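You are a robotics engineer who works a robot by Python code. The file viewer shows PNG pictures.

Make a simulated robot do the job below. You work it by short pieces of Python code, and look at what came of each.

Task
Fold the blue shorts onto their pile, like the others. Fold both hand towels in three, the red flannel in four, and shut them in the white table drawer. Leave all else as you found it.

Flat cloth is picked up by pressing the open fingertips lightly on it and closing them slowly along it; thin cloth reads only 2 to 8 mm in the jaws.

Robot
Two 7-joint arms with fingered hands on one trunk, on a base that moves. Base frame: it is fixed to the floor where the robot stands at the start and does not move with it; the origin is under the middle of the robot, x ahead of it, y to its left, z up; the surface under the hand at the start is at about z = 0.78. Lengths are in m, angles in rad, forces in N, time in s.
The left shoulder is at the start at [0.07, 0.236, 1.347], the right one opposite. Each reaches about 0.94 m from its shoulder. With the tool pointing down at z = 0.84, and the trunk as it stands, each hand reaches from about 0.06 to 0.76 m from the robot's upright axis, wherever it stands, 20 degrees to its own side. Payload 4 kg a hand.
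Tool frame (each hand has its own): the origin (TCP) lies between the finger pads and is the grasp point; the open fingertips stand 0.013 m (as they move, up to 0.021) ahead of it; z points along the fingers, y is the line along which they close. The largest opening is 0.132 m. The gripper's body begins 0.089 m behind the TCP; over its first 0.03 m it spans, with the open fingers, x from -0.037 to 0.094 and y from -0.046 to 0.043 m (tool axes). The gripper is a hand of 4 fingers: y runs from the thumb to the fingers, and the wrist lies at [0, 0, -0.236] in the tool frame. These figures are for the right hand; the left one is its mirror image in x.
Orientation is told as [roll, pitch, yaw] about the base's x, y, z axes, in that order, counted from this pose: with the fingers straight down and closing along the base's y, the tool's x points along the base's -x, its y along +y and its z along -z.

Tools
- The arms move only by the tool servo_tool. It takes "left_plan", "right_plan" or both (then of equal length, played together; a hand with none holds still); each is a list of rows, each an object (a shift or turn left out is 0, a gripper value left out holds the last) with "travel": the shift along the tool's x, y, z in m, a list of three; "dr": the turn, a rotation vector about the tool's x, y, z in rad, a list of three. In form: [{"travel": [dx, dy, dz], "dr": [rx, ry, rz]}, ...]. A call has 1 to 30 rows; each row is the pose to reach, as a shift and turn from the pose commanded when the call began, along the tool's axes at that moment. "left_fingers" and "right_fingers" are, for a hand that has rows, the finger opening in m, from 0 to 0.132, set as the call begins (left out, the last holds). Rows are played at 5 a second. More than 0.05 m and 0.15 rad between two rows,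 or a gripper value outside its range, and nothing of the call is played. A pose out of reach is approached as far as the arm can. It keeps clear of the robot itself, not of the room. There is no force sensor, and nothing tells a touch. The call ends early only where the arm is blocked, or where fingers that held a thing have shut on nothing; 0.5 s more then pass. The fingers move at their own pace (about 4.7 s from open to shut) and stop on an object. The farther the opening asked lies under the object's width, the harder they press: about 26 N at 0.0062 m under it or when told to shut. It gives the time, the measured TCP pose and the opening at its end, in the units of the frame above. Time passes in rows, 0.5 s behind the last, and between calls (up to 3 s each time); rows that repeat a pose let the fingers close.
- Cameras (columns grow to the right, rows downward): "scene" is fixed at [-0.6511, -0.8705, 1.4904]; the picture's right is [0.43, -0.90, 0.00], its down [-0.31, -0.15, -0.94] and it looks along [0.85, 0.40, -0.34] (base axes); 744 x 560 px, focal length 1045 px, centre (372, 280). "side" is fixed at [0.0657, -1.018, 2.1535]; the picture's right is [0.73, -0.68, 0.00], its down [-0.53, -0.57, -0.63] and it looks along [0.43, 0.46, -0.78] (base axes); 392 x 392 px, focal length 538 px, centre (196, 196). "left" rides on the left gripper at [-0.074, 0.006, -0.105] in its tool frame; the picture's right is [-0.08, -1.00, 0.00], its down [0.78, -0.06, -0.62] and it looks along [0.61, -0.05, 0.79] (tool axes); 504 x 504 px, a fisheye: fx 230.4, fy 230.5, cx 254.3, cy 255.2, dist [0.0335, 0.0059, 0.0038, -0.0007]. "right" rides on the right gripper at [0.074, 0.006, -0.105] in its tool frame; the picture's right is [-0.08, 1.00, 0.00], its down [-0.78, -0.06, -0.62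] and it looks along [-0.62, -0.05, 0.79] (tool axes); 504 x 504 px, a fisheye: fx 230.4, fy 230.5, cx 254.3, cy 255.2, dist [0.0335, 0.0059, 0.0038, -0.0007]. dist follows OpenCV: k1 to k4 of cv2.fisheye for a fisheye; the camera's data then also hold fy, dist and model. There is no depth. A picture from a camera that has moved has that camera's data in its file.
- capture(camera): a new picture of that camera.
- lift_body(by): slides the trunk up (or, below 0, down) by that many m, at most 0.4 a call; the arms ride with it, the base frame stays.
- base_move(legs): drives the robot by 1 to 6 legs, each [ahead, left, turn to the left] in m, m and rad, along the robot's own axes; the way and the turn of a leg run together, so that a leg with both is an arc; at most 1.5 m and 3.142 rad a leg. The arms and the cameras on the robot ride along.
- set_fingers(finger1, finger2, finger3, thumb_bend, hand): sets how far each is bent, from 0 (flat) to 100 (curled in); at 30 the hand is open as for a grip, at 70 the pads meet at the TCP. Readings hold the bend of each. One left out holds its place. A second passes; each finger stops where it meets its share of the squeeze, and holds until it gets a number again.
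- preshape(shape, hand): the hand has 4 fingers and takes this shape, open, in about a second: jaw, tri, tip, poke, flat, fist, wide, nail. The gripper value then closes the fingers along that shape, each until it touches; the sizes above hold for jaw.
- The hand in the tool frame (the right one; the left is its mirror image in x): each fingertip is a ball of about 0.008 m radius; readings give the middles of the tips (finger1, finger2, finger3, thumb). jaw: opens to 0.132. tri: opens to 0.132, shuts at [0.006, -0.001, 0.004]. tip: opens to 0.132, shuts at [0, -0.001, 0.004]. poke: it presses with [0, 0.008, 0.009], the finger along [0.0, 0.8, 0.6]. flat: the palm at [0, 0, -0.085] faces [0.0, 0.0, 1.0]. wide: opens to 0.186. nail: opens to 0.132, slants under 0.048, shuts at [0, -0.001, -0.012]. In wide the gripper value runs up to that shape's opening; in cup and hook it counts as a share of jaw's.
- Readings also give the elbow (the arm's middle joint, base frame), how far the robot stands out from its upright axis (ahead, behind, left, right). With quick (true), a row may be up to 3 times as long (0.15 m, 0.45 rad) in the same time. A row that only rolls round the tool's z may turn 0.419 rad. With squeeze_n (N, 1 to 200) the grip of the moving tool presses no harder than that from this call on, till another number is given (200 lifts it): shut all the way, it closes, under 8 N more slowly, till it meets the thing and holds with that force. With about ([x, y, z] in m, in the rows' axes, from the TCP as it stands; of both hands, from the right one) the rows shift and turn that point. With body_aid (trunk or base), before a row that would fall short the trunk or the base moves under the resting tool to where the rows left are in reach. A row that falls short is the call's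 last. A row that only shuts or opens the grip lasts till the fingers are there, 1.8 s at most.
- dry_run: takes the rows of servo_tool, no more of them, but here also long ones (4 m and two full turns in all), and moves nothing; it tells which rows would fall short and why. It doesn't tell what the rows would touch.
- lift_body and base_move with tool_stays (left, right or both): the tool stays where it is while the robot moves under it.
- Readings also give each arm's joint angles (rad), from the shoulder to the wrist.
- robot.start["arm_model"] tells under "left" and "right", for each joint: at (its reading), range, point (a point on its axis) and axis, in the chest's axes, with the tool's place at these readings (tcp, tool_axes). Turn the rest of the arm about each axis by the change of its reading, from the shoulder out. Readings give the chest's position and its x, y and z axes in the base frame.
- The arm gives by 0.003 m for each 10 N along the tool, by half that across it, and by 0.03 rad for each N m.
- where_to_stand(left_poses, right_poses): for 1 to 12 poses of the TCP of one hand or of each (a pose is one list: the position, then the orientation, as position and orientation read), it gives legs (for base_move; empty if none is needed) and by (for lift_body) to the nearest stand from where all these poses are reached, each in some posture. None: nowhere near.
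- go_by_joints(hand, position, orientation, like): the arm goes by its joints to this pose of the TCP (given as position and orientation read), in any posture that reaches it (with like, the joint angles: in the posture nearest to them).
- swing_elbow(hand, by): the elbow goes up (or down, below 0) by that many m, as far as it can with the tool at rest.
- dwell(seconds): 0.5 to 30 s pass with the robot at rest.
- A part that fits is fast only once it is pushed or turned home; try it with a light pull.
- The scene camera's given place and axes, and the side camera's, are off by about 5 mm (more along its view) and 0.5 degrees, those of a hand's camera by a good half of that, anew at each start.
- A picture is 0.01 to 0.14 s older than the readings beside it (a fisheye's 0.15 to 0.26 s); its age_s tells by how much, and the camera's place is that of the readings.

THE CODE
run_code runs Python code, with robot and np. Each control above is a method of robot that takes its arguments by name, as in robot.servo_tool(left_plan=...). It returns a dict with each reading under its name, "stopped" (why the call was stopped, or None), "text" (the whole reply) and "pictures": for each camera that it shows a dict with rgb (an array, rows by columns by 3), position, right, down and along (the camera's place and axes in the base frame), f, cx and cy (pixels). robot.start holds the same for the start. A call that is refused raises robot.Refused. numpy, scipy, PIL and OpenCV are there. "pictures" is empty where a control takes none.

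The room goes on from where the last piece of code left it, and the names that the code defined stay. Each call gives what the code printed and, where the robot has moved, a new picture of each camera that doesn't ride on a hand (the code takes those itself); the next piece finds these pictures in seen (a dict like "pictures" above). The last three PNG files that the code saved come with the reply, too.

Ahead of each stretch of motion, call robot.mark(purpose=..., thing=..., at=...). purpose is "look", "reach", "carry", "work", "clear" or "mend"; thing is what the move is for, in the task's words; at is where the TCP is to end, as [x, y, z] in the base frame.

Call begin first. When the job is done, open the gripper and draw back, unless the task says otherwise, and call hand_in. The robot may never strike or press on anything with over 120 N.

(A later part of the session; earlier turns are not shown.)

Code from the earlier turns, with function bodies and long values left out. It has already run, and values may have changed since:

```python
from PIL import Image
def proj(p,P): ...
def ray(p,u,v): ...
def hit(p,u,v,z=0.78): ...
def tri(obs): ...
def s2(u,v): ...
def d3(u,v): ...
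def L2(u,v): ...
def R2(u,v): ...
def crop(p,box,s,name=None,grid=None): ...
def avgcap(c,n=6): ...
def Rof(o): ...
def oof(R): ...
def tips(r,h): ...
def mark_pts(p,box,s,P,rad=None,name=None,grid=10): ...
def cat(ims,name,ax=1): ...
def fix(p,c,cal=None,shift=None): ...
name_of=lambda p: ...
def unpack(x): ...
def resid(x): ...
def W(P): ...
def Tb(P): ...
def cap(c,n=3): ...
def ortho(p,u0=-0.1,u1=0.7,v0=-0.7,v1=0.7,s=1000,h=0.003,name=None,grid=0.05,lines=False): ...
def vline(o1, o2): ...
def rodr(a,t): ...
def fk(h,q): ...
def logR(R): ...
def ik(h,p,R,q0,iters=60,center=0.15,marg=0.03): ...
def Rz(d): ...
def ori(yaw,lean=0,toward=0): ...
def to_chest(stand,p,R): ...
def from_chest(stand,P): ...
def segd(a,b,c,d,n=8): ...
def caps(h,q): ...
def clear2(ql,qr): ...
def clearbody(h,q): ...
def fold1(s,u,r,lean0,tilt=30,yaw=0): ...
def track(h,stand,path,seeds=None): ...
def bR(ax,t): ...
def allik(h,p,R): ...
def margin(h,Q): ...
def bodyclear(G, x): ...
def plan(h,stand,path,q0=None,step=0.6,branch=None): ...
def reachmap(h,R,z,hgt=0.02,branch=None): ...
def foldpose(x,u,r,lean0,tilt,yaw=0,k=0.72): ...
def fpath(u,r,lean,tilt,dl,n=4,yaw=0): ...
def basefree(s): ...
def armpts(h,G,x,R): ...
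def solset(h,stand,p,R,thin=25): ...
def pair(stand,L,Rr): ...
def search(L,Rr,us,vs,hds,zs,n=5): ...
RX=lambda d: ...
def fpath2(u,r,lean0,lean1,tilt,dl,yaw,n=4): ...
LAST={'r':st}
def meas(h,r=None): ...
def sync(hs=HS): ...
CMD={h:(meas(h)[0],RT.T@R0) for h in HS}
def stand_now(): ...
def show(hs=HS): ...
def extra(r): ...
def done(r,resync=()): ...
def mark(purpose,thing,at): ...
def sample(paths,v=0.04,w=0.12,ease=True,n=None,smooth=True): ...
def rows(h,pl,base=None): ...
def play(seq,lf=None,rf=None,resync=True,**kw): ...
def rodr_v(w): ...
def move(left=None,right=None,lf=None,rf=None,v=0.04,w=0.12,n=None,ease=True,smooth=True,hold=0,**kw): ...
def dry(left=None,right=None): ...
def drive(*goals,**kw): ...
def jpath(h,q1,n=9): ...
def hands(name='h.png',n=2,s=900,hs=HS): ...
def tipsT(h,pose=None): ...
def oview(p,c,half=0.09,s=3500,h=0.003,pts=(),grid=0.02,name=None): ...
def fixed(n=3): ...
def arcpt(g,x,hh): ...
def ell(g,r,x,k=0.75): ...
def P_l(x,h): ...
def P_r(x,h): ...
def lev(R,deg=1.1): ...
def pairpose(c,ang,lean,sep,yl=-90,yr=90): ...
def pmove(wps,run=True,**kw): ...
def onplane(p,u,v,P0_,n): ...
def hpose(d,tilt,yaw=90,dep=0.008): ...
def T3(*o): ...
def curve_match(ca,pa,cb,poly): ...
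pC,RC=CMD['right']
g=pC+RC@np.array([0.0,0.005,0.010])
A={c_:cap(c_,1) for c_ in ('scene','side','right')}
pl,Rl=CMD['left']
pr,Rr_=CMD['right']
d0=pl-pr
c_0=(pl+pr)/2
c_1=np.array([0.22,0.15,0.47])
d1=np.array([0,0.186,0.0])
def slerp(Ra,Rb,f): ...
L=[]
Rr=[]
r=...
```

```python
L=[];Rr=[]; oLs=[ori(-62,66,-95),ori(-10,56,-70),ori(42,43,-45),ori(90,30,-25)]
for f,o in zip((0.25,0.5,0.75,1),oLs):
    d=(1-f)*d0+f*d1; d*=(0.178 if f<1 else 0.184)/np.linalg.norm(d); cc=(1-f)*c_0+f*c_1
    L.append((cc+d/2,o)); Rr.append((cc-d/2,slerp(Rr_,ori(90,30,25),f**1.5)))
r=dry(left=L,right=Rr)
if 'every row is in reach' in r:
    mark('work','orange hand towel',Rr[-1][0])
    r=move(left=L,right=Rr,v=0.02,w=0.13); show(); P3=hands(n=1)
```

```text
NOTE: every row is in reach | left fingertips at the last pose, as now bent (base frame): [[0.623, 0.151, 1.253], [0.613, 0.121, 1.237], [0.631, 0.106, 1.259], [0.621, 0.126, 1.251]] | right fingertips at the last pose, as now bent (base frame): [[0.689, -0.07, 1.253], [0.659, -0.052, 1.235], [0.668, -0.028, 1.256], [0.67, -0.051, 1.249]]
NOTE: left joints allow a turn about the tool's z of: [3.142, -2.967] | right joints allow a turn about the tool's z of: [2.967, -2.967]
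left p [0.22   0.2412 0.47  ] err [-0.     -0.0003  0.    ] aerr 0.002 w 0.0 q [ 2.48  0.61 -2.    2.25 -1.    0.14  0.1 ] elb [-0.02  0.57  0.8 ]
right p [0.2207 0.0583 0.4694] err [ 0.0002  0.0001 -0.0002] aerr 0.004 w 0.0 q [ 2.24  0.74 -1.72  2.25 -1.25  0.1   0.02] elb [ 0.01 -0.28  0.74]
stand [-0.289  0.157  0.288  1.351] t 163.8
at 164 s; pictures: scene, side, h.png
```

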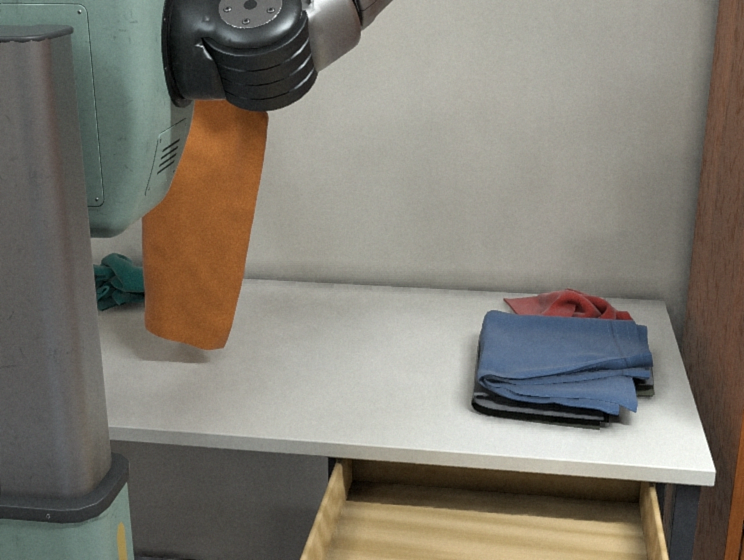

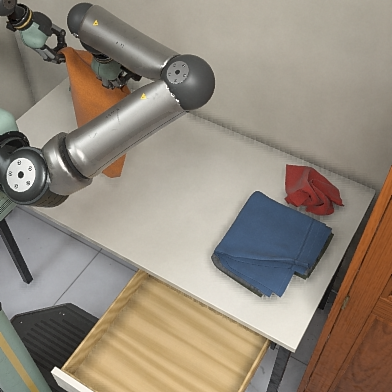

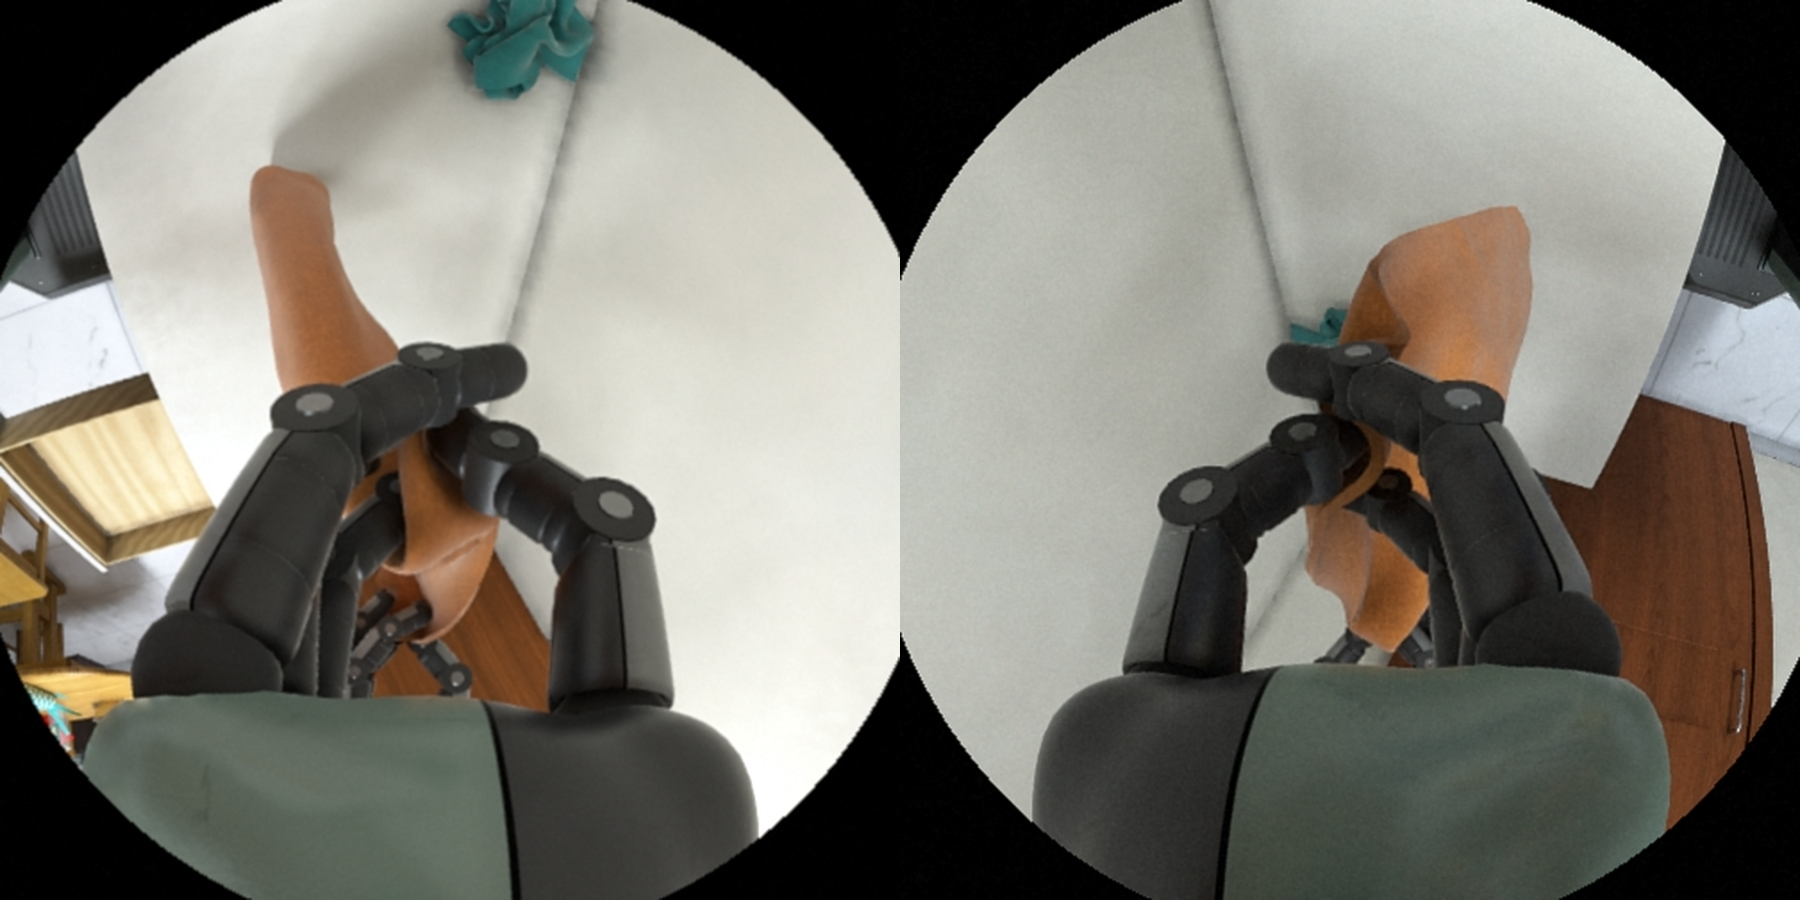

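```python
A={c_:cap(c_,1) for c_ in ('scene','side','left','right')}
cat([crop(A['scene'],(120,80,300,370),3,None,20),crop(A['side'],(20,10,170,200),5,None,10)],'a.png')
cat([crop(A['left'],(120,80,340,400),3,None,20),crop(A['right'],(180,100,400,400),3,None,20)],'b.png')
```

```text
at 166 s; pictures: a.png, b.png
```

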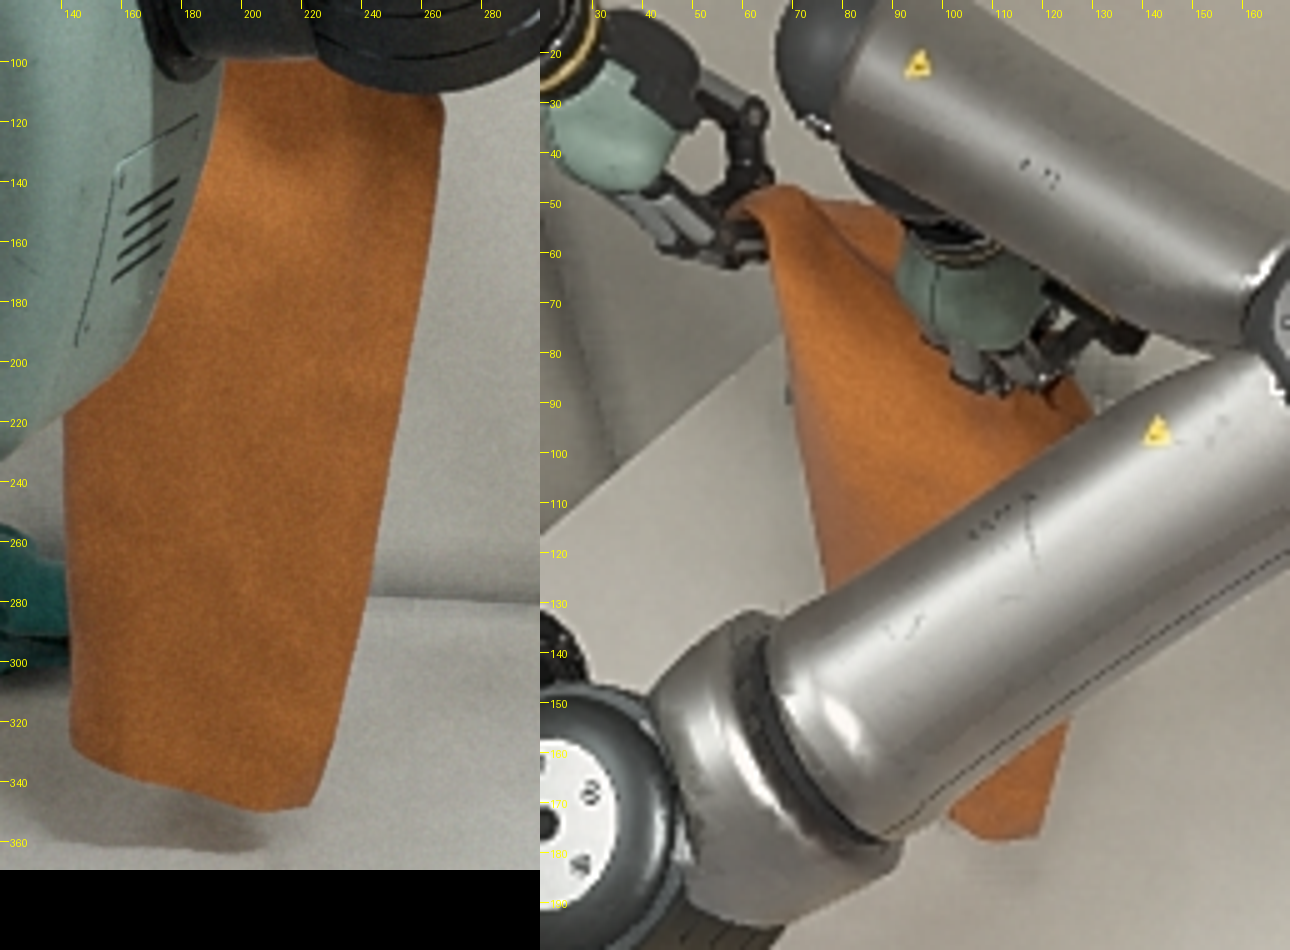

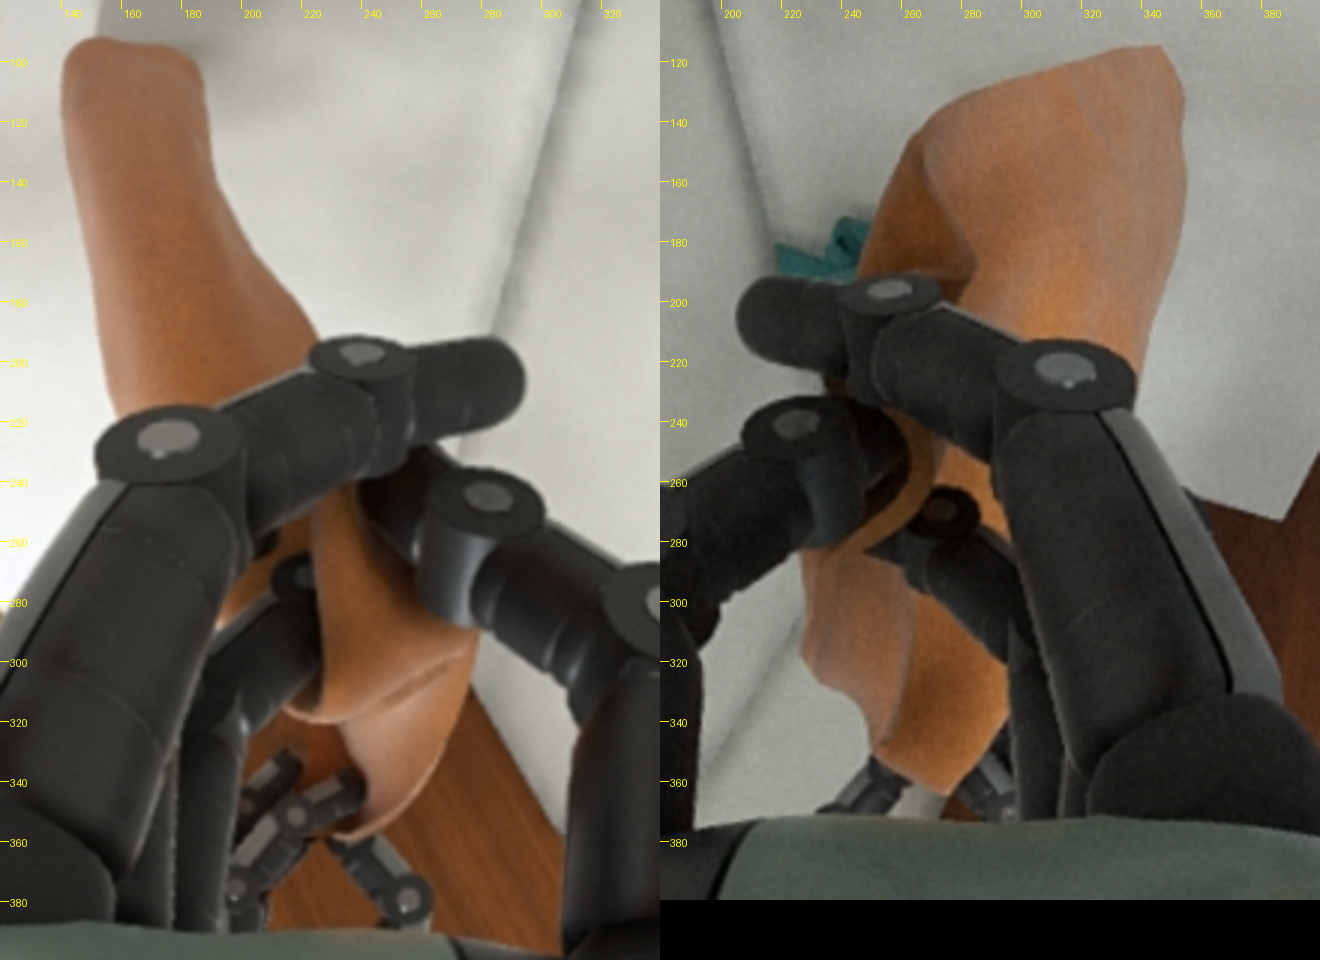

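```python
print(LAST['r']['left_bend'],LAST['r']['right_bend'])
mark('work','orange hand towel',CMD['right'][0])
r=done(robot.set_fingers(hand='right',finger1=58,finger3=58)); print(r['right_bend'],r['right_fingertips'],r['right_width'])
A={c_:cap(c_,1) for c_ in ('scene','side','left','right')}
cat([crop(A['scene'],(120,80,300,370),3,None,20),crop(A['right'],(180,100,400,400),3,None,20)],'a.png')
```

```text
[79.0, 66.0, 75.0, 74.0] [79.0, 63.0, 76.0, 70.0]
[66.0, 63.0, 60.0, 70.0] [[0.0228, 0.0158, 0.0041], [0.0002, 0.0179, 0.008], [-0.023, 0.0253, 0.0056], [0.0, 0.003, -0.0001]] 0.0118
at 168 s; pictures: scene, side, a.png
```

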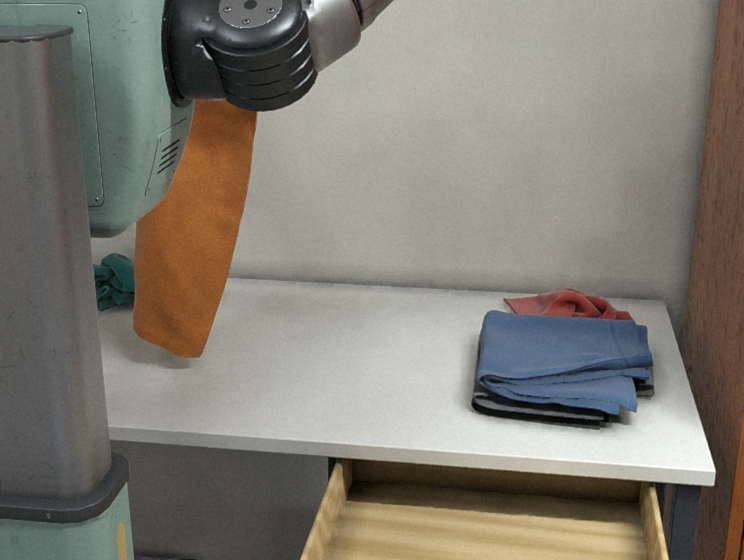

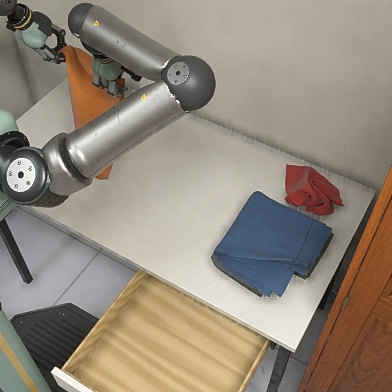

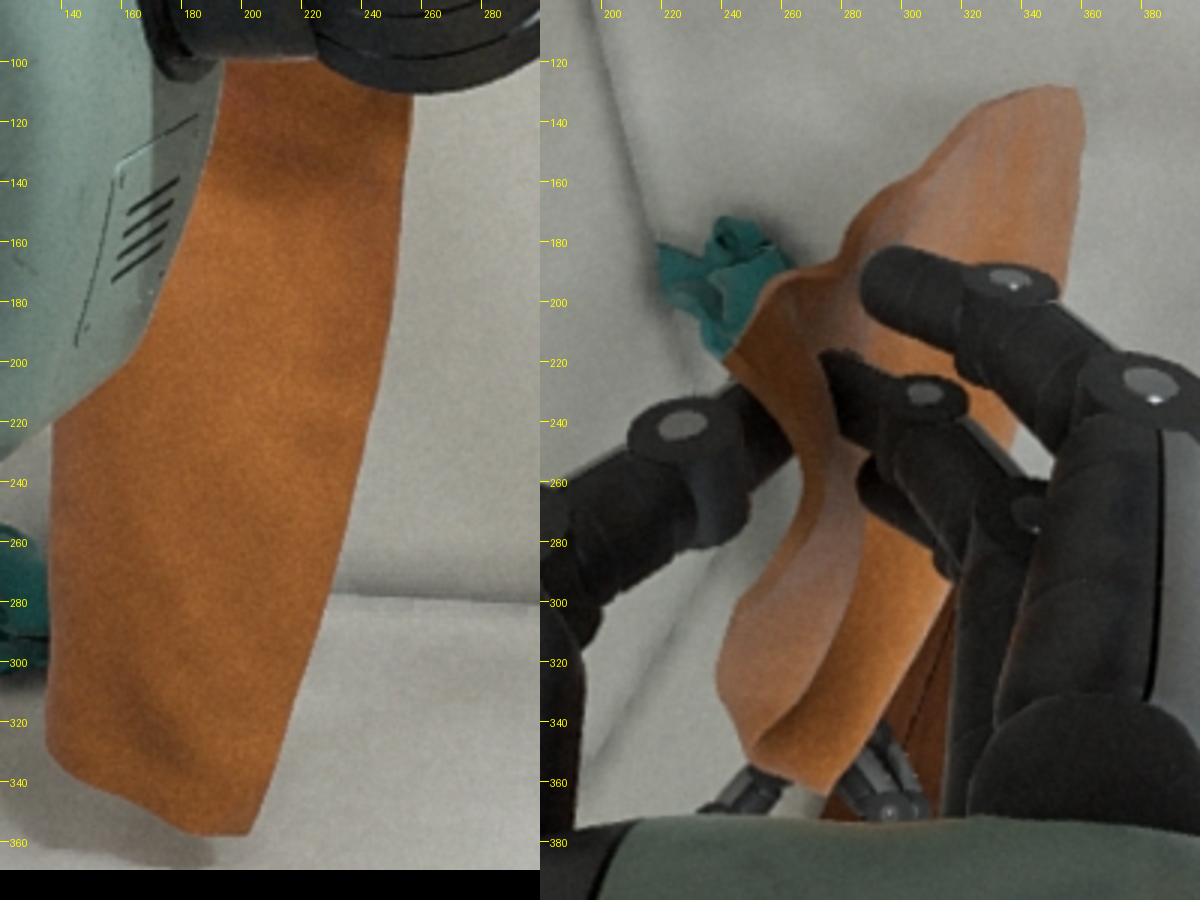

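```python
pl,Rl=CMD['left']; pr,Rr_=CMD['right']
L1=[(pl+[0,0.004,0.002],Rl)]; R1=[(pr+[0,0.012,0.008],Rr_)]
L2=[(pl+[-0.01,0.06,0.02],ori(100,35,-35)),([0.2,0.33,0.42],ori(100,55,-60)),([0.19,0.31,0.34],ori(100,72,-80))]
R2=[(pr+[0,0.02,0.02],Rr_),([0.22,0.10,0.515],ori(90,30,15)),([0.22,0.11,0.525],ori(90,30,10))]
r=dry(left=L1+L2,right=R1+R2)
if 'every row is in reach' in r:
    mark('mend','orange hand towel',L2[-1][0])
    r=move(left=L1,right=R1,n=2,hold=3,lf=0.04); r=move(left=L2,right=R2,v=0.03); show(); print(r['right_bend'],r['right_fingertips']); P3=hands(n=1)
```

```text
NOTE: every row is in reach | left fingertips at the last pose, as now bent (base frame): [[0.578, 0.196, 1.099], [0.562, 0.169, 1.117], [0.579, 0.176, 1.141], [0.573, 0.184, 1.12]] | right fingertips at the last pose, as now bent (base frame): [[0.639, -0.029, 1.284], [0.644, -0.004, 1.29], [0.626, 0.015, 1.288], [0.653, -0.002, 1.304]]
NOTE: left joints allow a turn about the tool's z of: [3.142, -2.967] | right joints allow a turn about the tool's z of: [2.967, -3.142]
NOTE: left joints allow a turn about the tool's z of: [2.618, -3.491] | right joints allow a turn about the tool's z of: [2.793, -3.142]
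left p [0.1905 0.3091 0.3405] err [ 0.0002 -0.0003  0.0001] aerr 0.003 w 0.0398 q [ 1.69  1.34 -2.12  2.06 -0.13  0.6  -0.47] elb [-0.11  0.73  0.57]
right p [0.22   0.1099 0.525 ] err [-0. -0.  0.] aerr 0.004 w 0.0197 q [ 2.51  0.44 -1.85  2.12 -1.2   0.26  0.15] elb [-0.01 -0.2   0.83]
stand [-0.289  0.157  0.288  1.351] t 174.3
[57.0, 63.0, 57.0, 70.0] [[0.0229, 0.0295, 0.0054], [0.0002, 0.0179, 0.008], [-0.0228, 0.0294, 0.0049], [-0.0004, 0.004, -0.0007]]
at 175 s; pictures: scene, side, h.png
```

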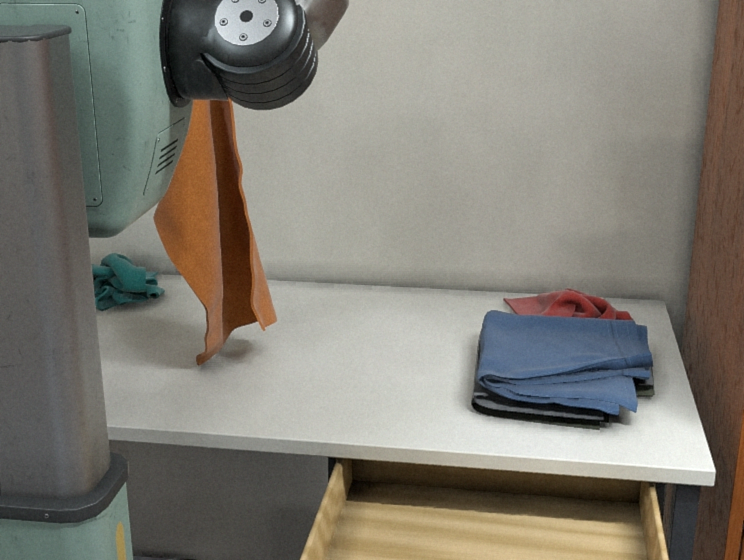

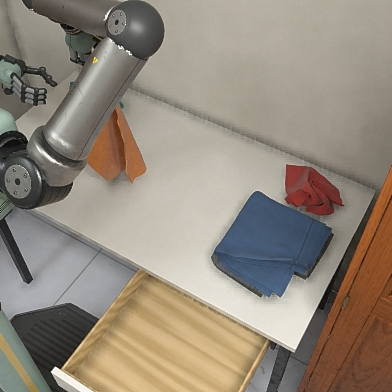

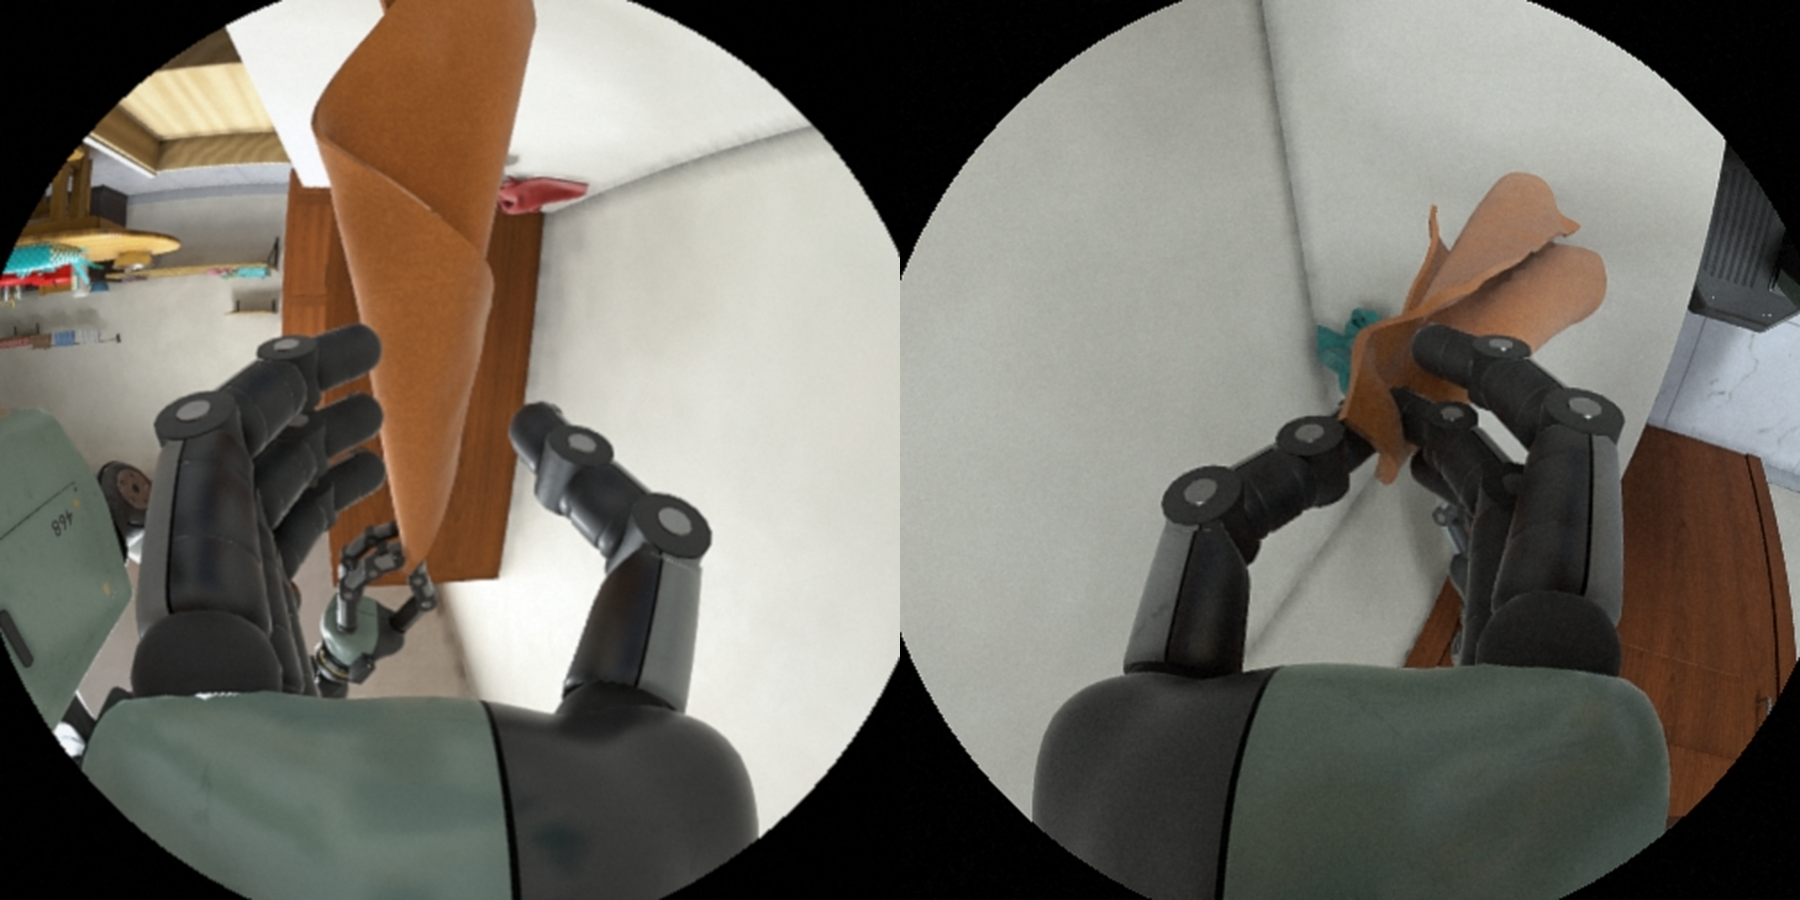

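```python
A={c_:cap(c_,1) for c_ in ('scene','side','left','right')}
cat([crop(A['scene'],(140,90,300,380),3,None,20),crop(A['side'],(70,80,160,200),6,None,10)],'a.png')
cat([crop(A['left'],(160,0,320,380),3,None,20),crop(A['right'],(200,80,410,300),5,None,20)],'b.png')
```

```text
at 179 s; pictures: a.png, b.png
```

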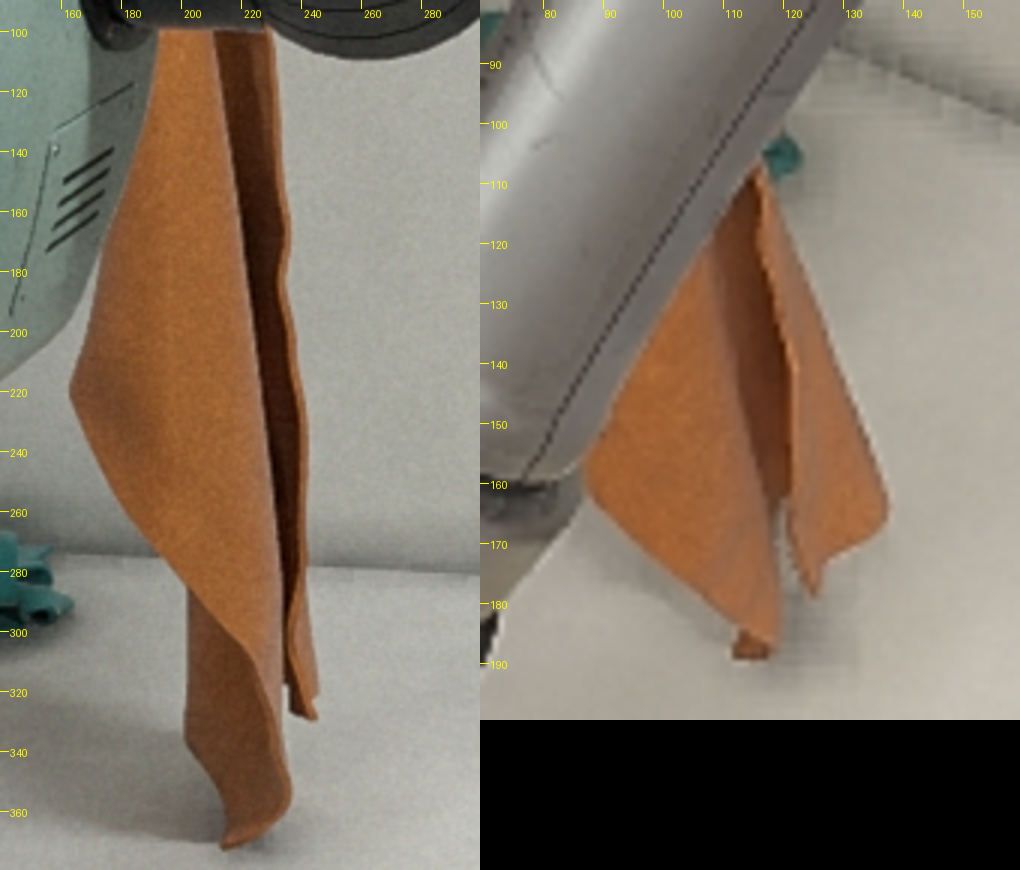

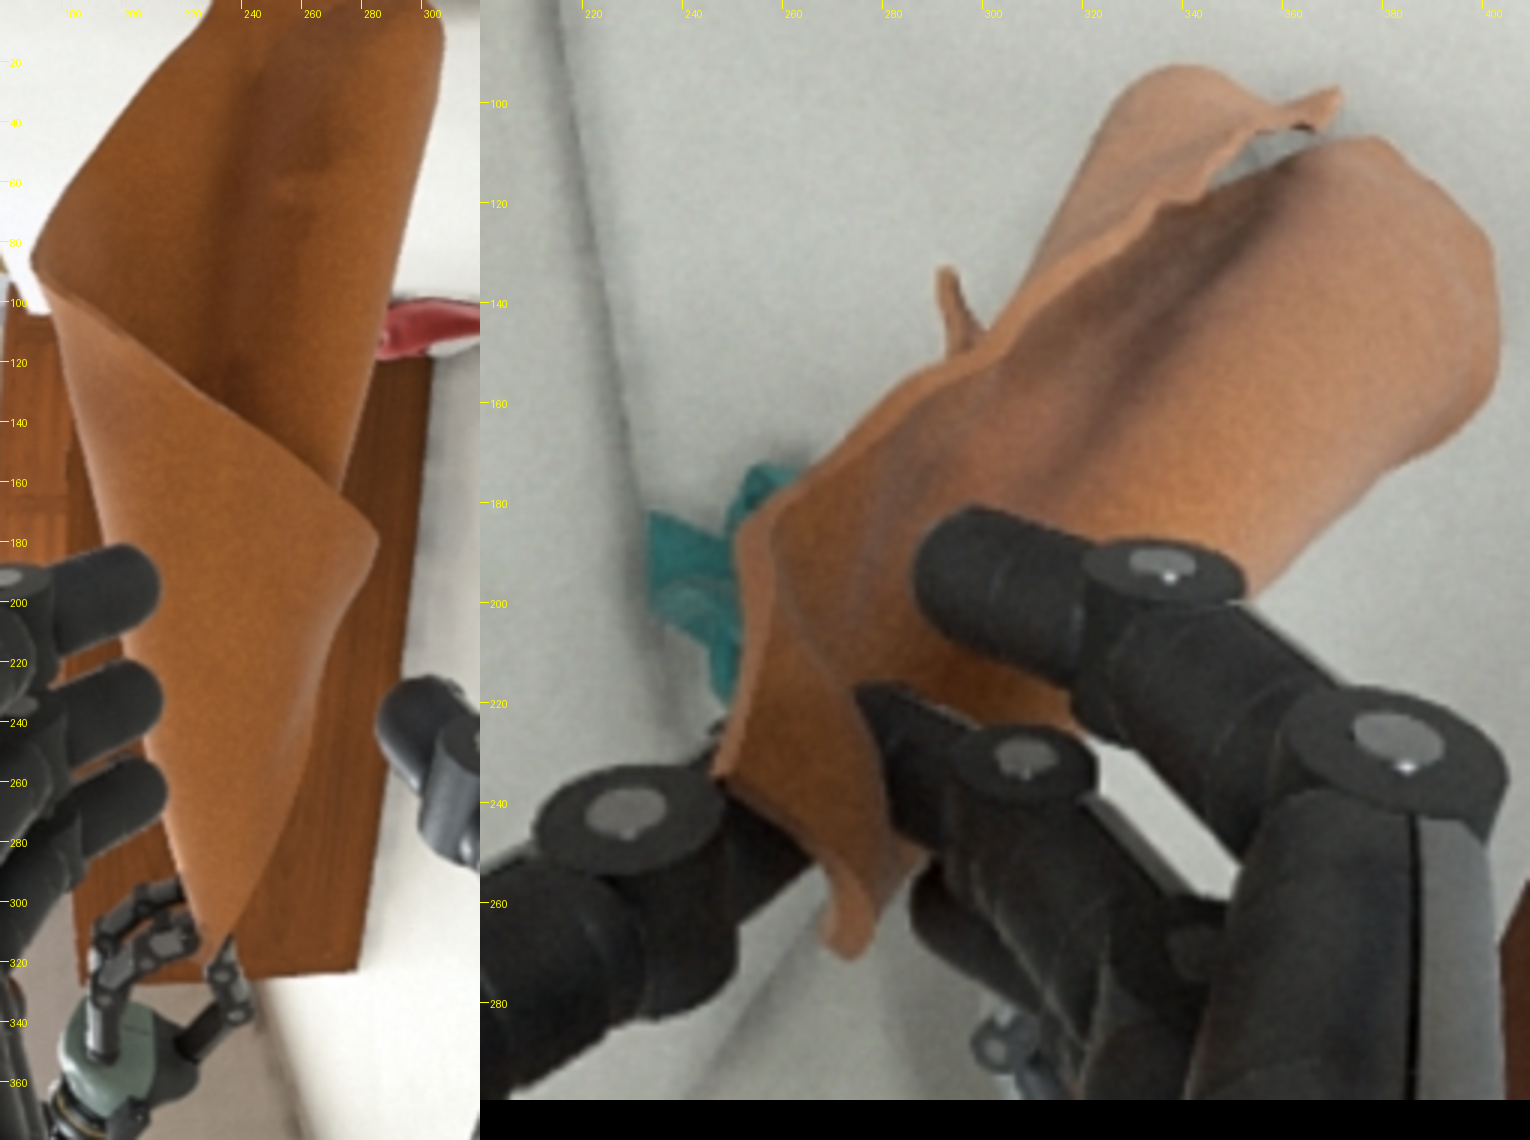

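```python
show(['left','right'])
```

```text
left p [0.1905 0.3091 0.3405] err [ 0.0002 -0.0003  0.0001] aerr 0.003 w 0.0398 q [ 1.69  1.34 -2.12  2.06 -0.13  0.6  -0.47] elb [-0.11  0.73  0.57]
right p [0.22   0.1099 0.525 ] err [-0. -0.  0.] aerr 0.004 w 0.0197 q [ 2.51  0.44 -1.85  2.12 -1.2   0.26  0.15] elb [-0.01 -0.2   0.83]
stand [-0.289  0.157  0.288  1.351] t 174.3
at 179 s; pictures: none, as the robot has not moved
```

```python
A={c:cap(c,2) for c in ('scene','side','left','right')}
cat([Image.fromarray(A['scene']['rgb']).resize((1116,840),Image.LANCZOS),Image.fromarray(A['side']['rgb']).resize((784,784),Image.LANCZOS)],'a.png')
cat([crop(A['left'],(0,0,504,504),2,grid=50).resize((940,940)),crop(A['right'],(0,0,504,504),2,grid=50).resize((940,940))],'b.png')
```

```text
at 184 s; pictures: a.png, b.png
```

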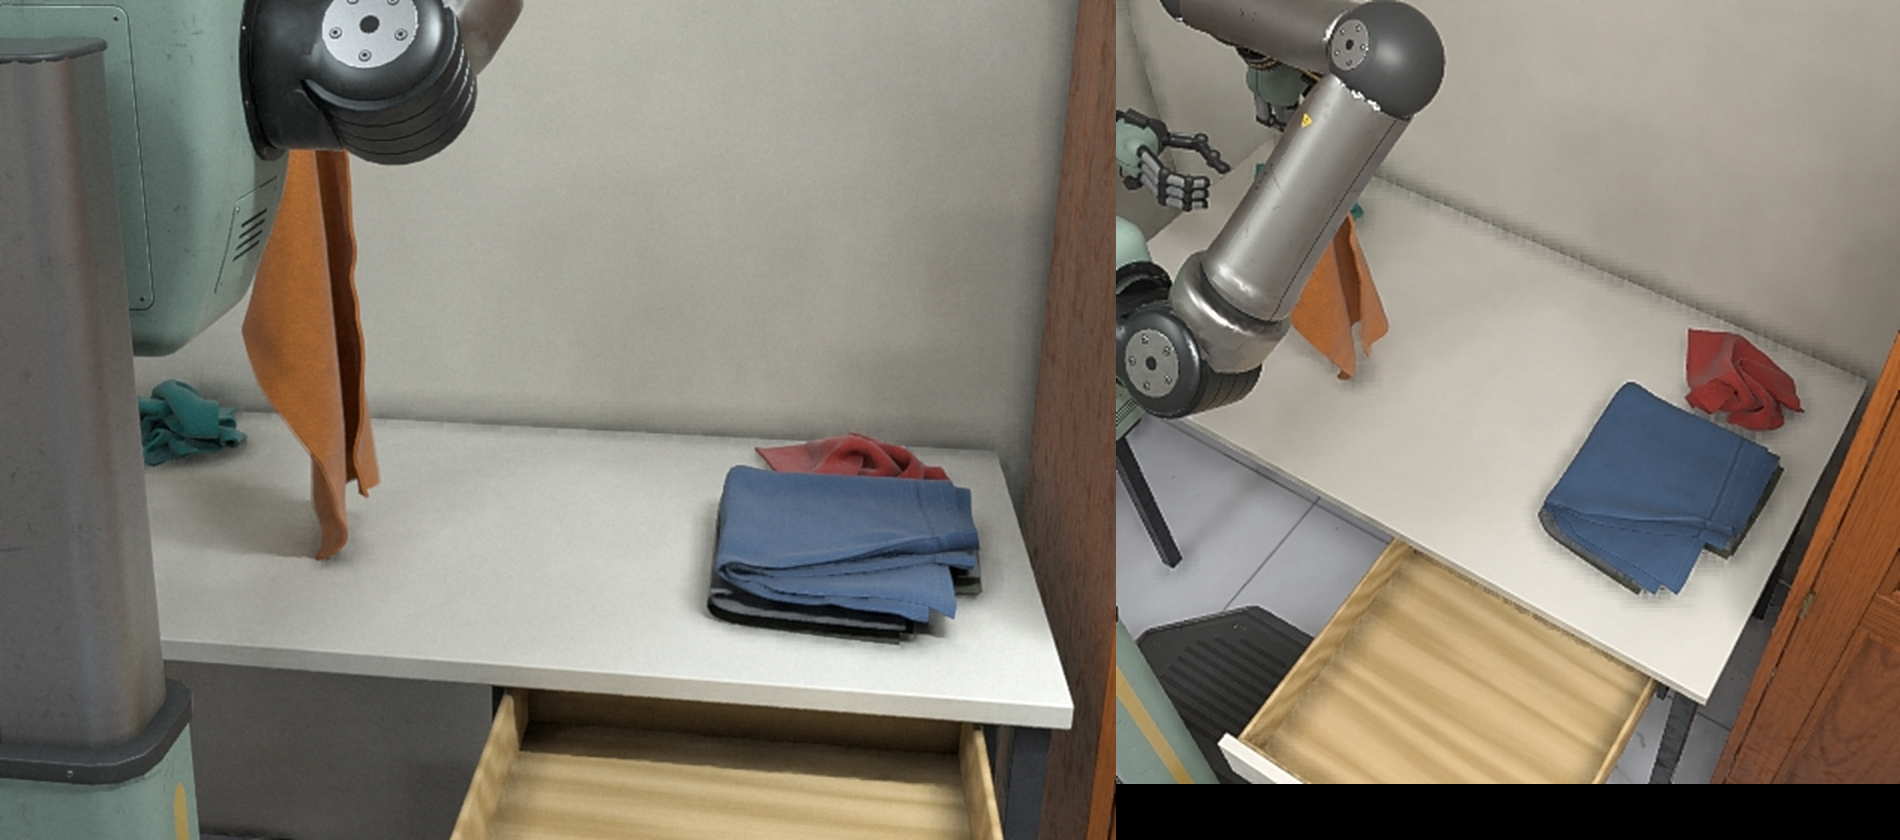

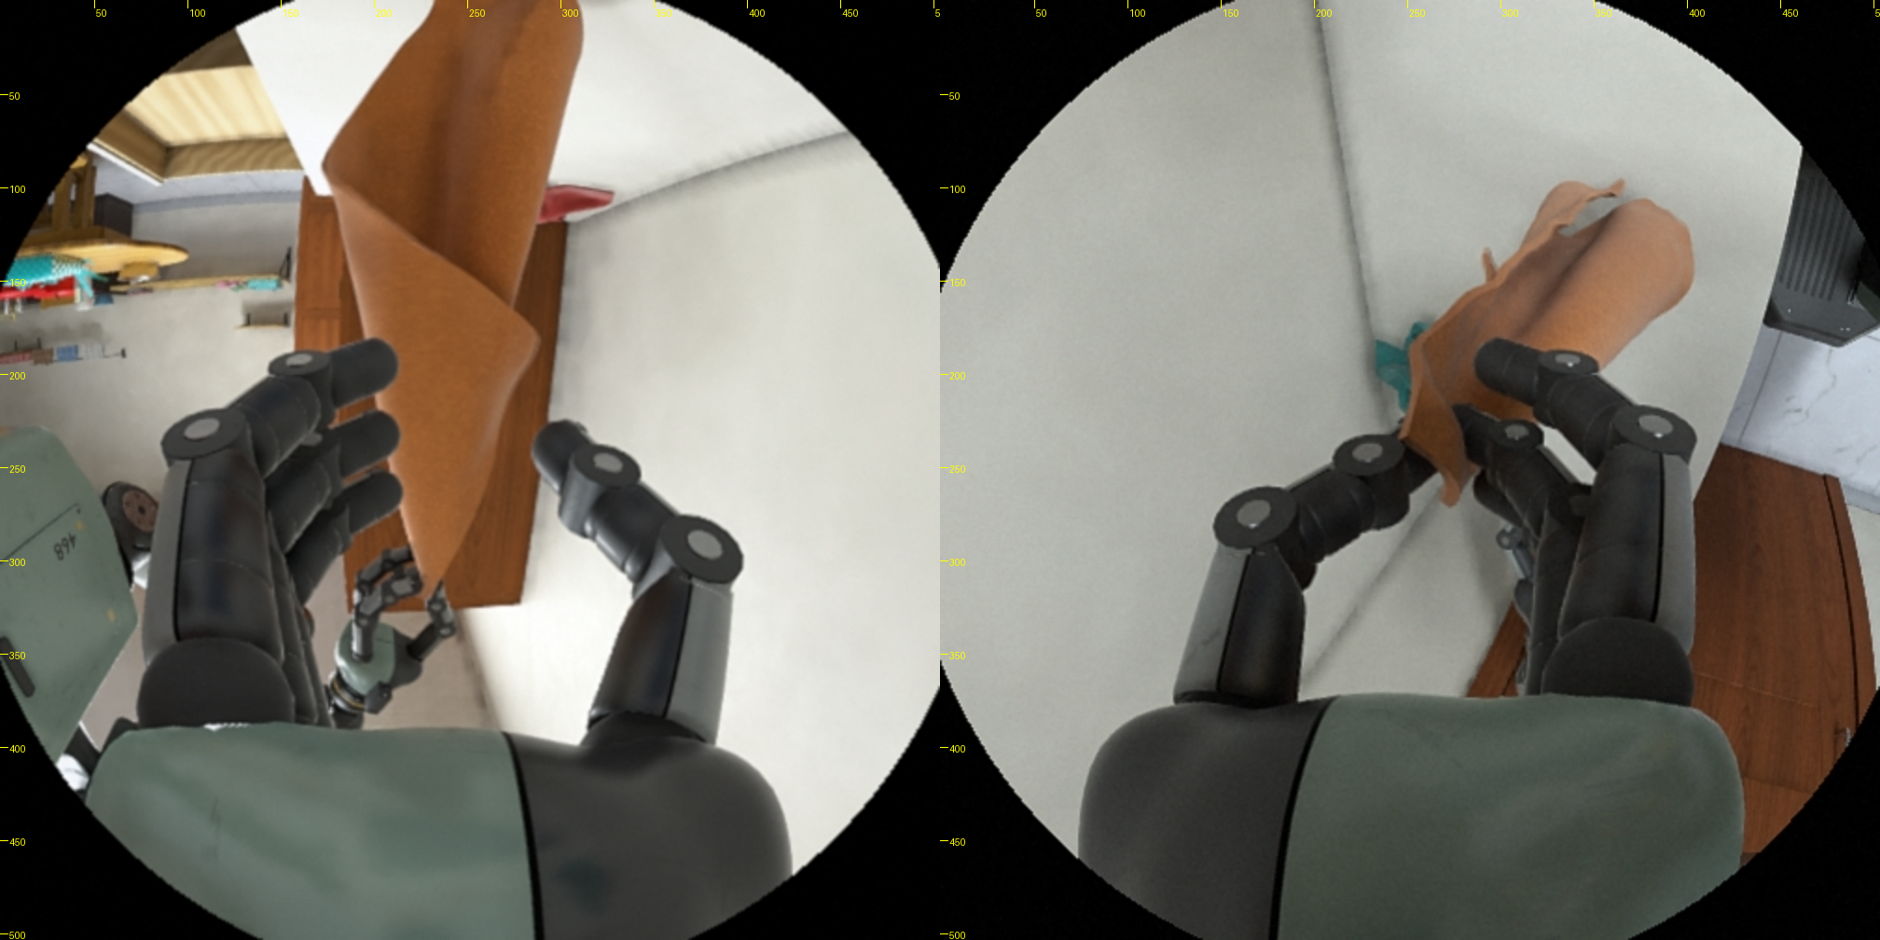

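```python
print('C1',T3(('left',287,182),('right',293,133)))
print('fold',T3(('left',172,88),('scene',163,221)))
print('bottom',T3(('scene',213,372),('side',114,189)))
print('other',T3(('scene',243,330),('side',128,178)))
cat([crop(A['left'],(150,60,330,330),5,grid=20),crop(A['right'],(230,80,420,280),5,grid=20)],'a.png')
```

```text
C1 (array([0.278, 0.107, 0.311]), array([0.0037, 0.0037]))
fold (array([0.138, 0.186, 0.243]), array([0.0257, 0.0257]))
bottom (array([ 0.196,  0.124, -0.002]), array([0.0037, 0.0037]))
other (array([0.216, 0.076, 0.065]), array([0.0056, 0.0056]))
at 184 s; pictures: a.png
```

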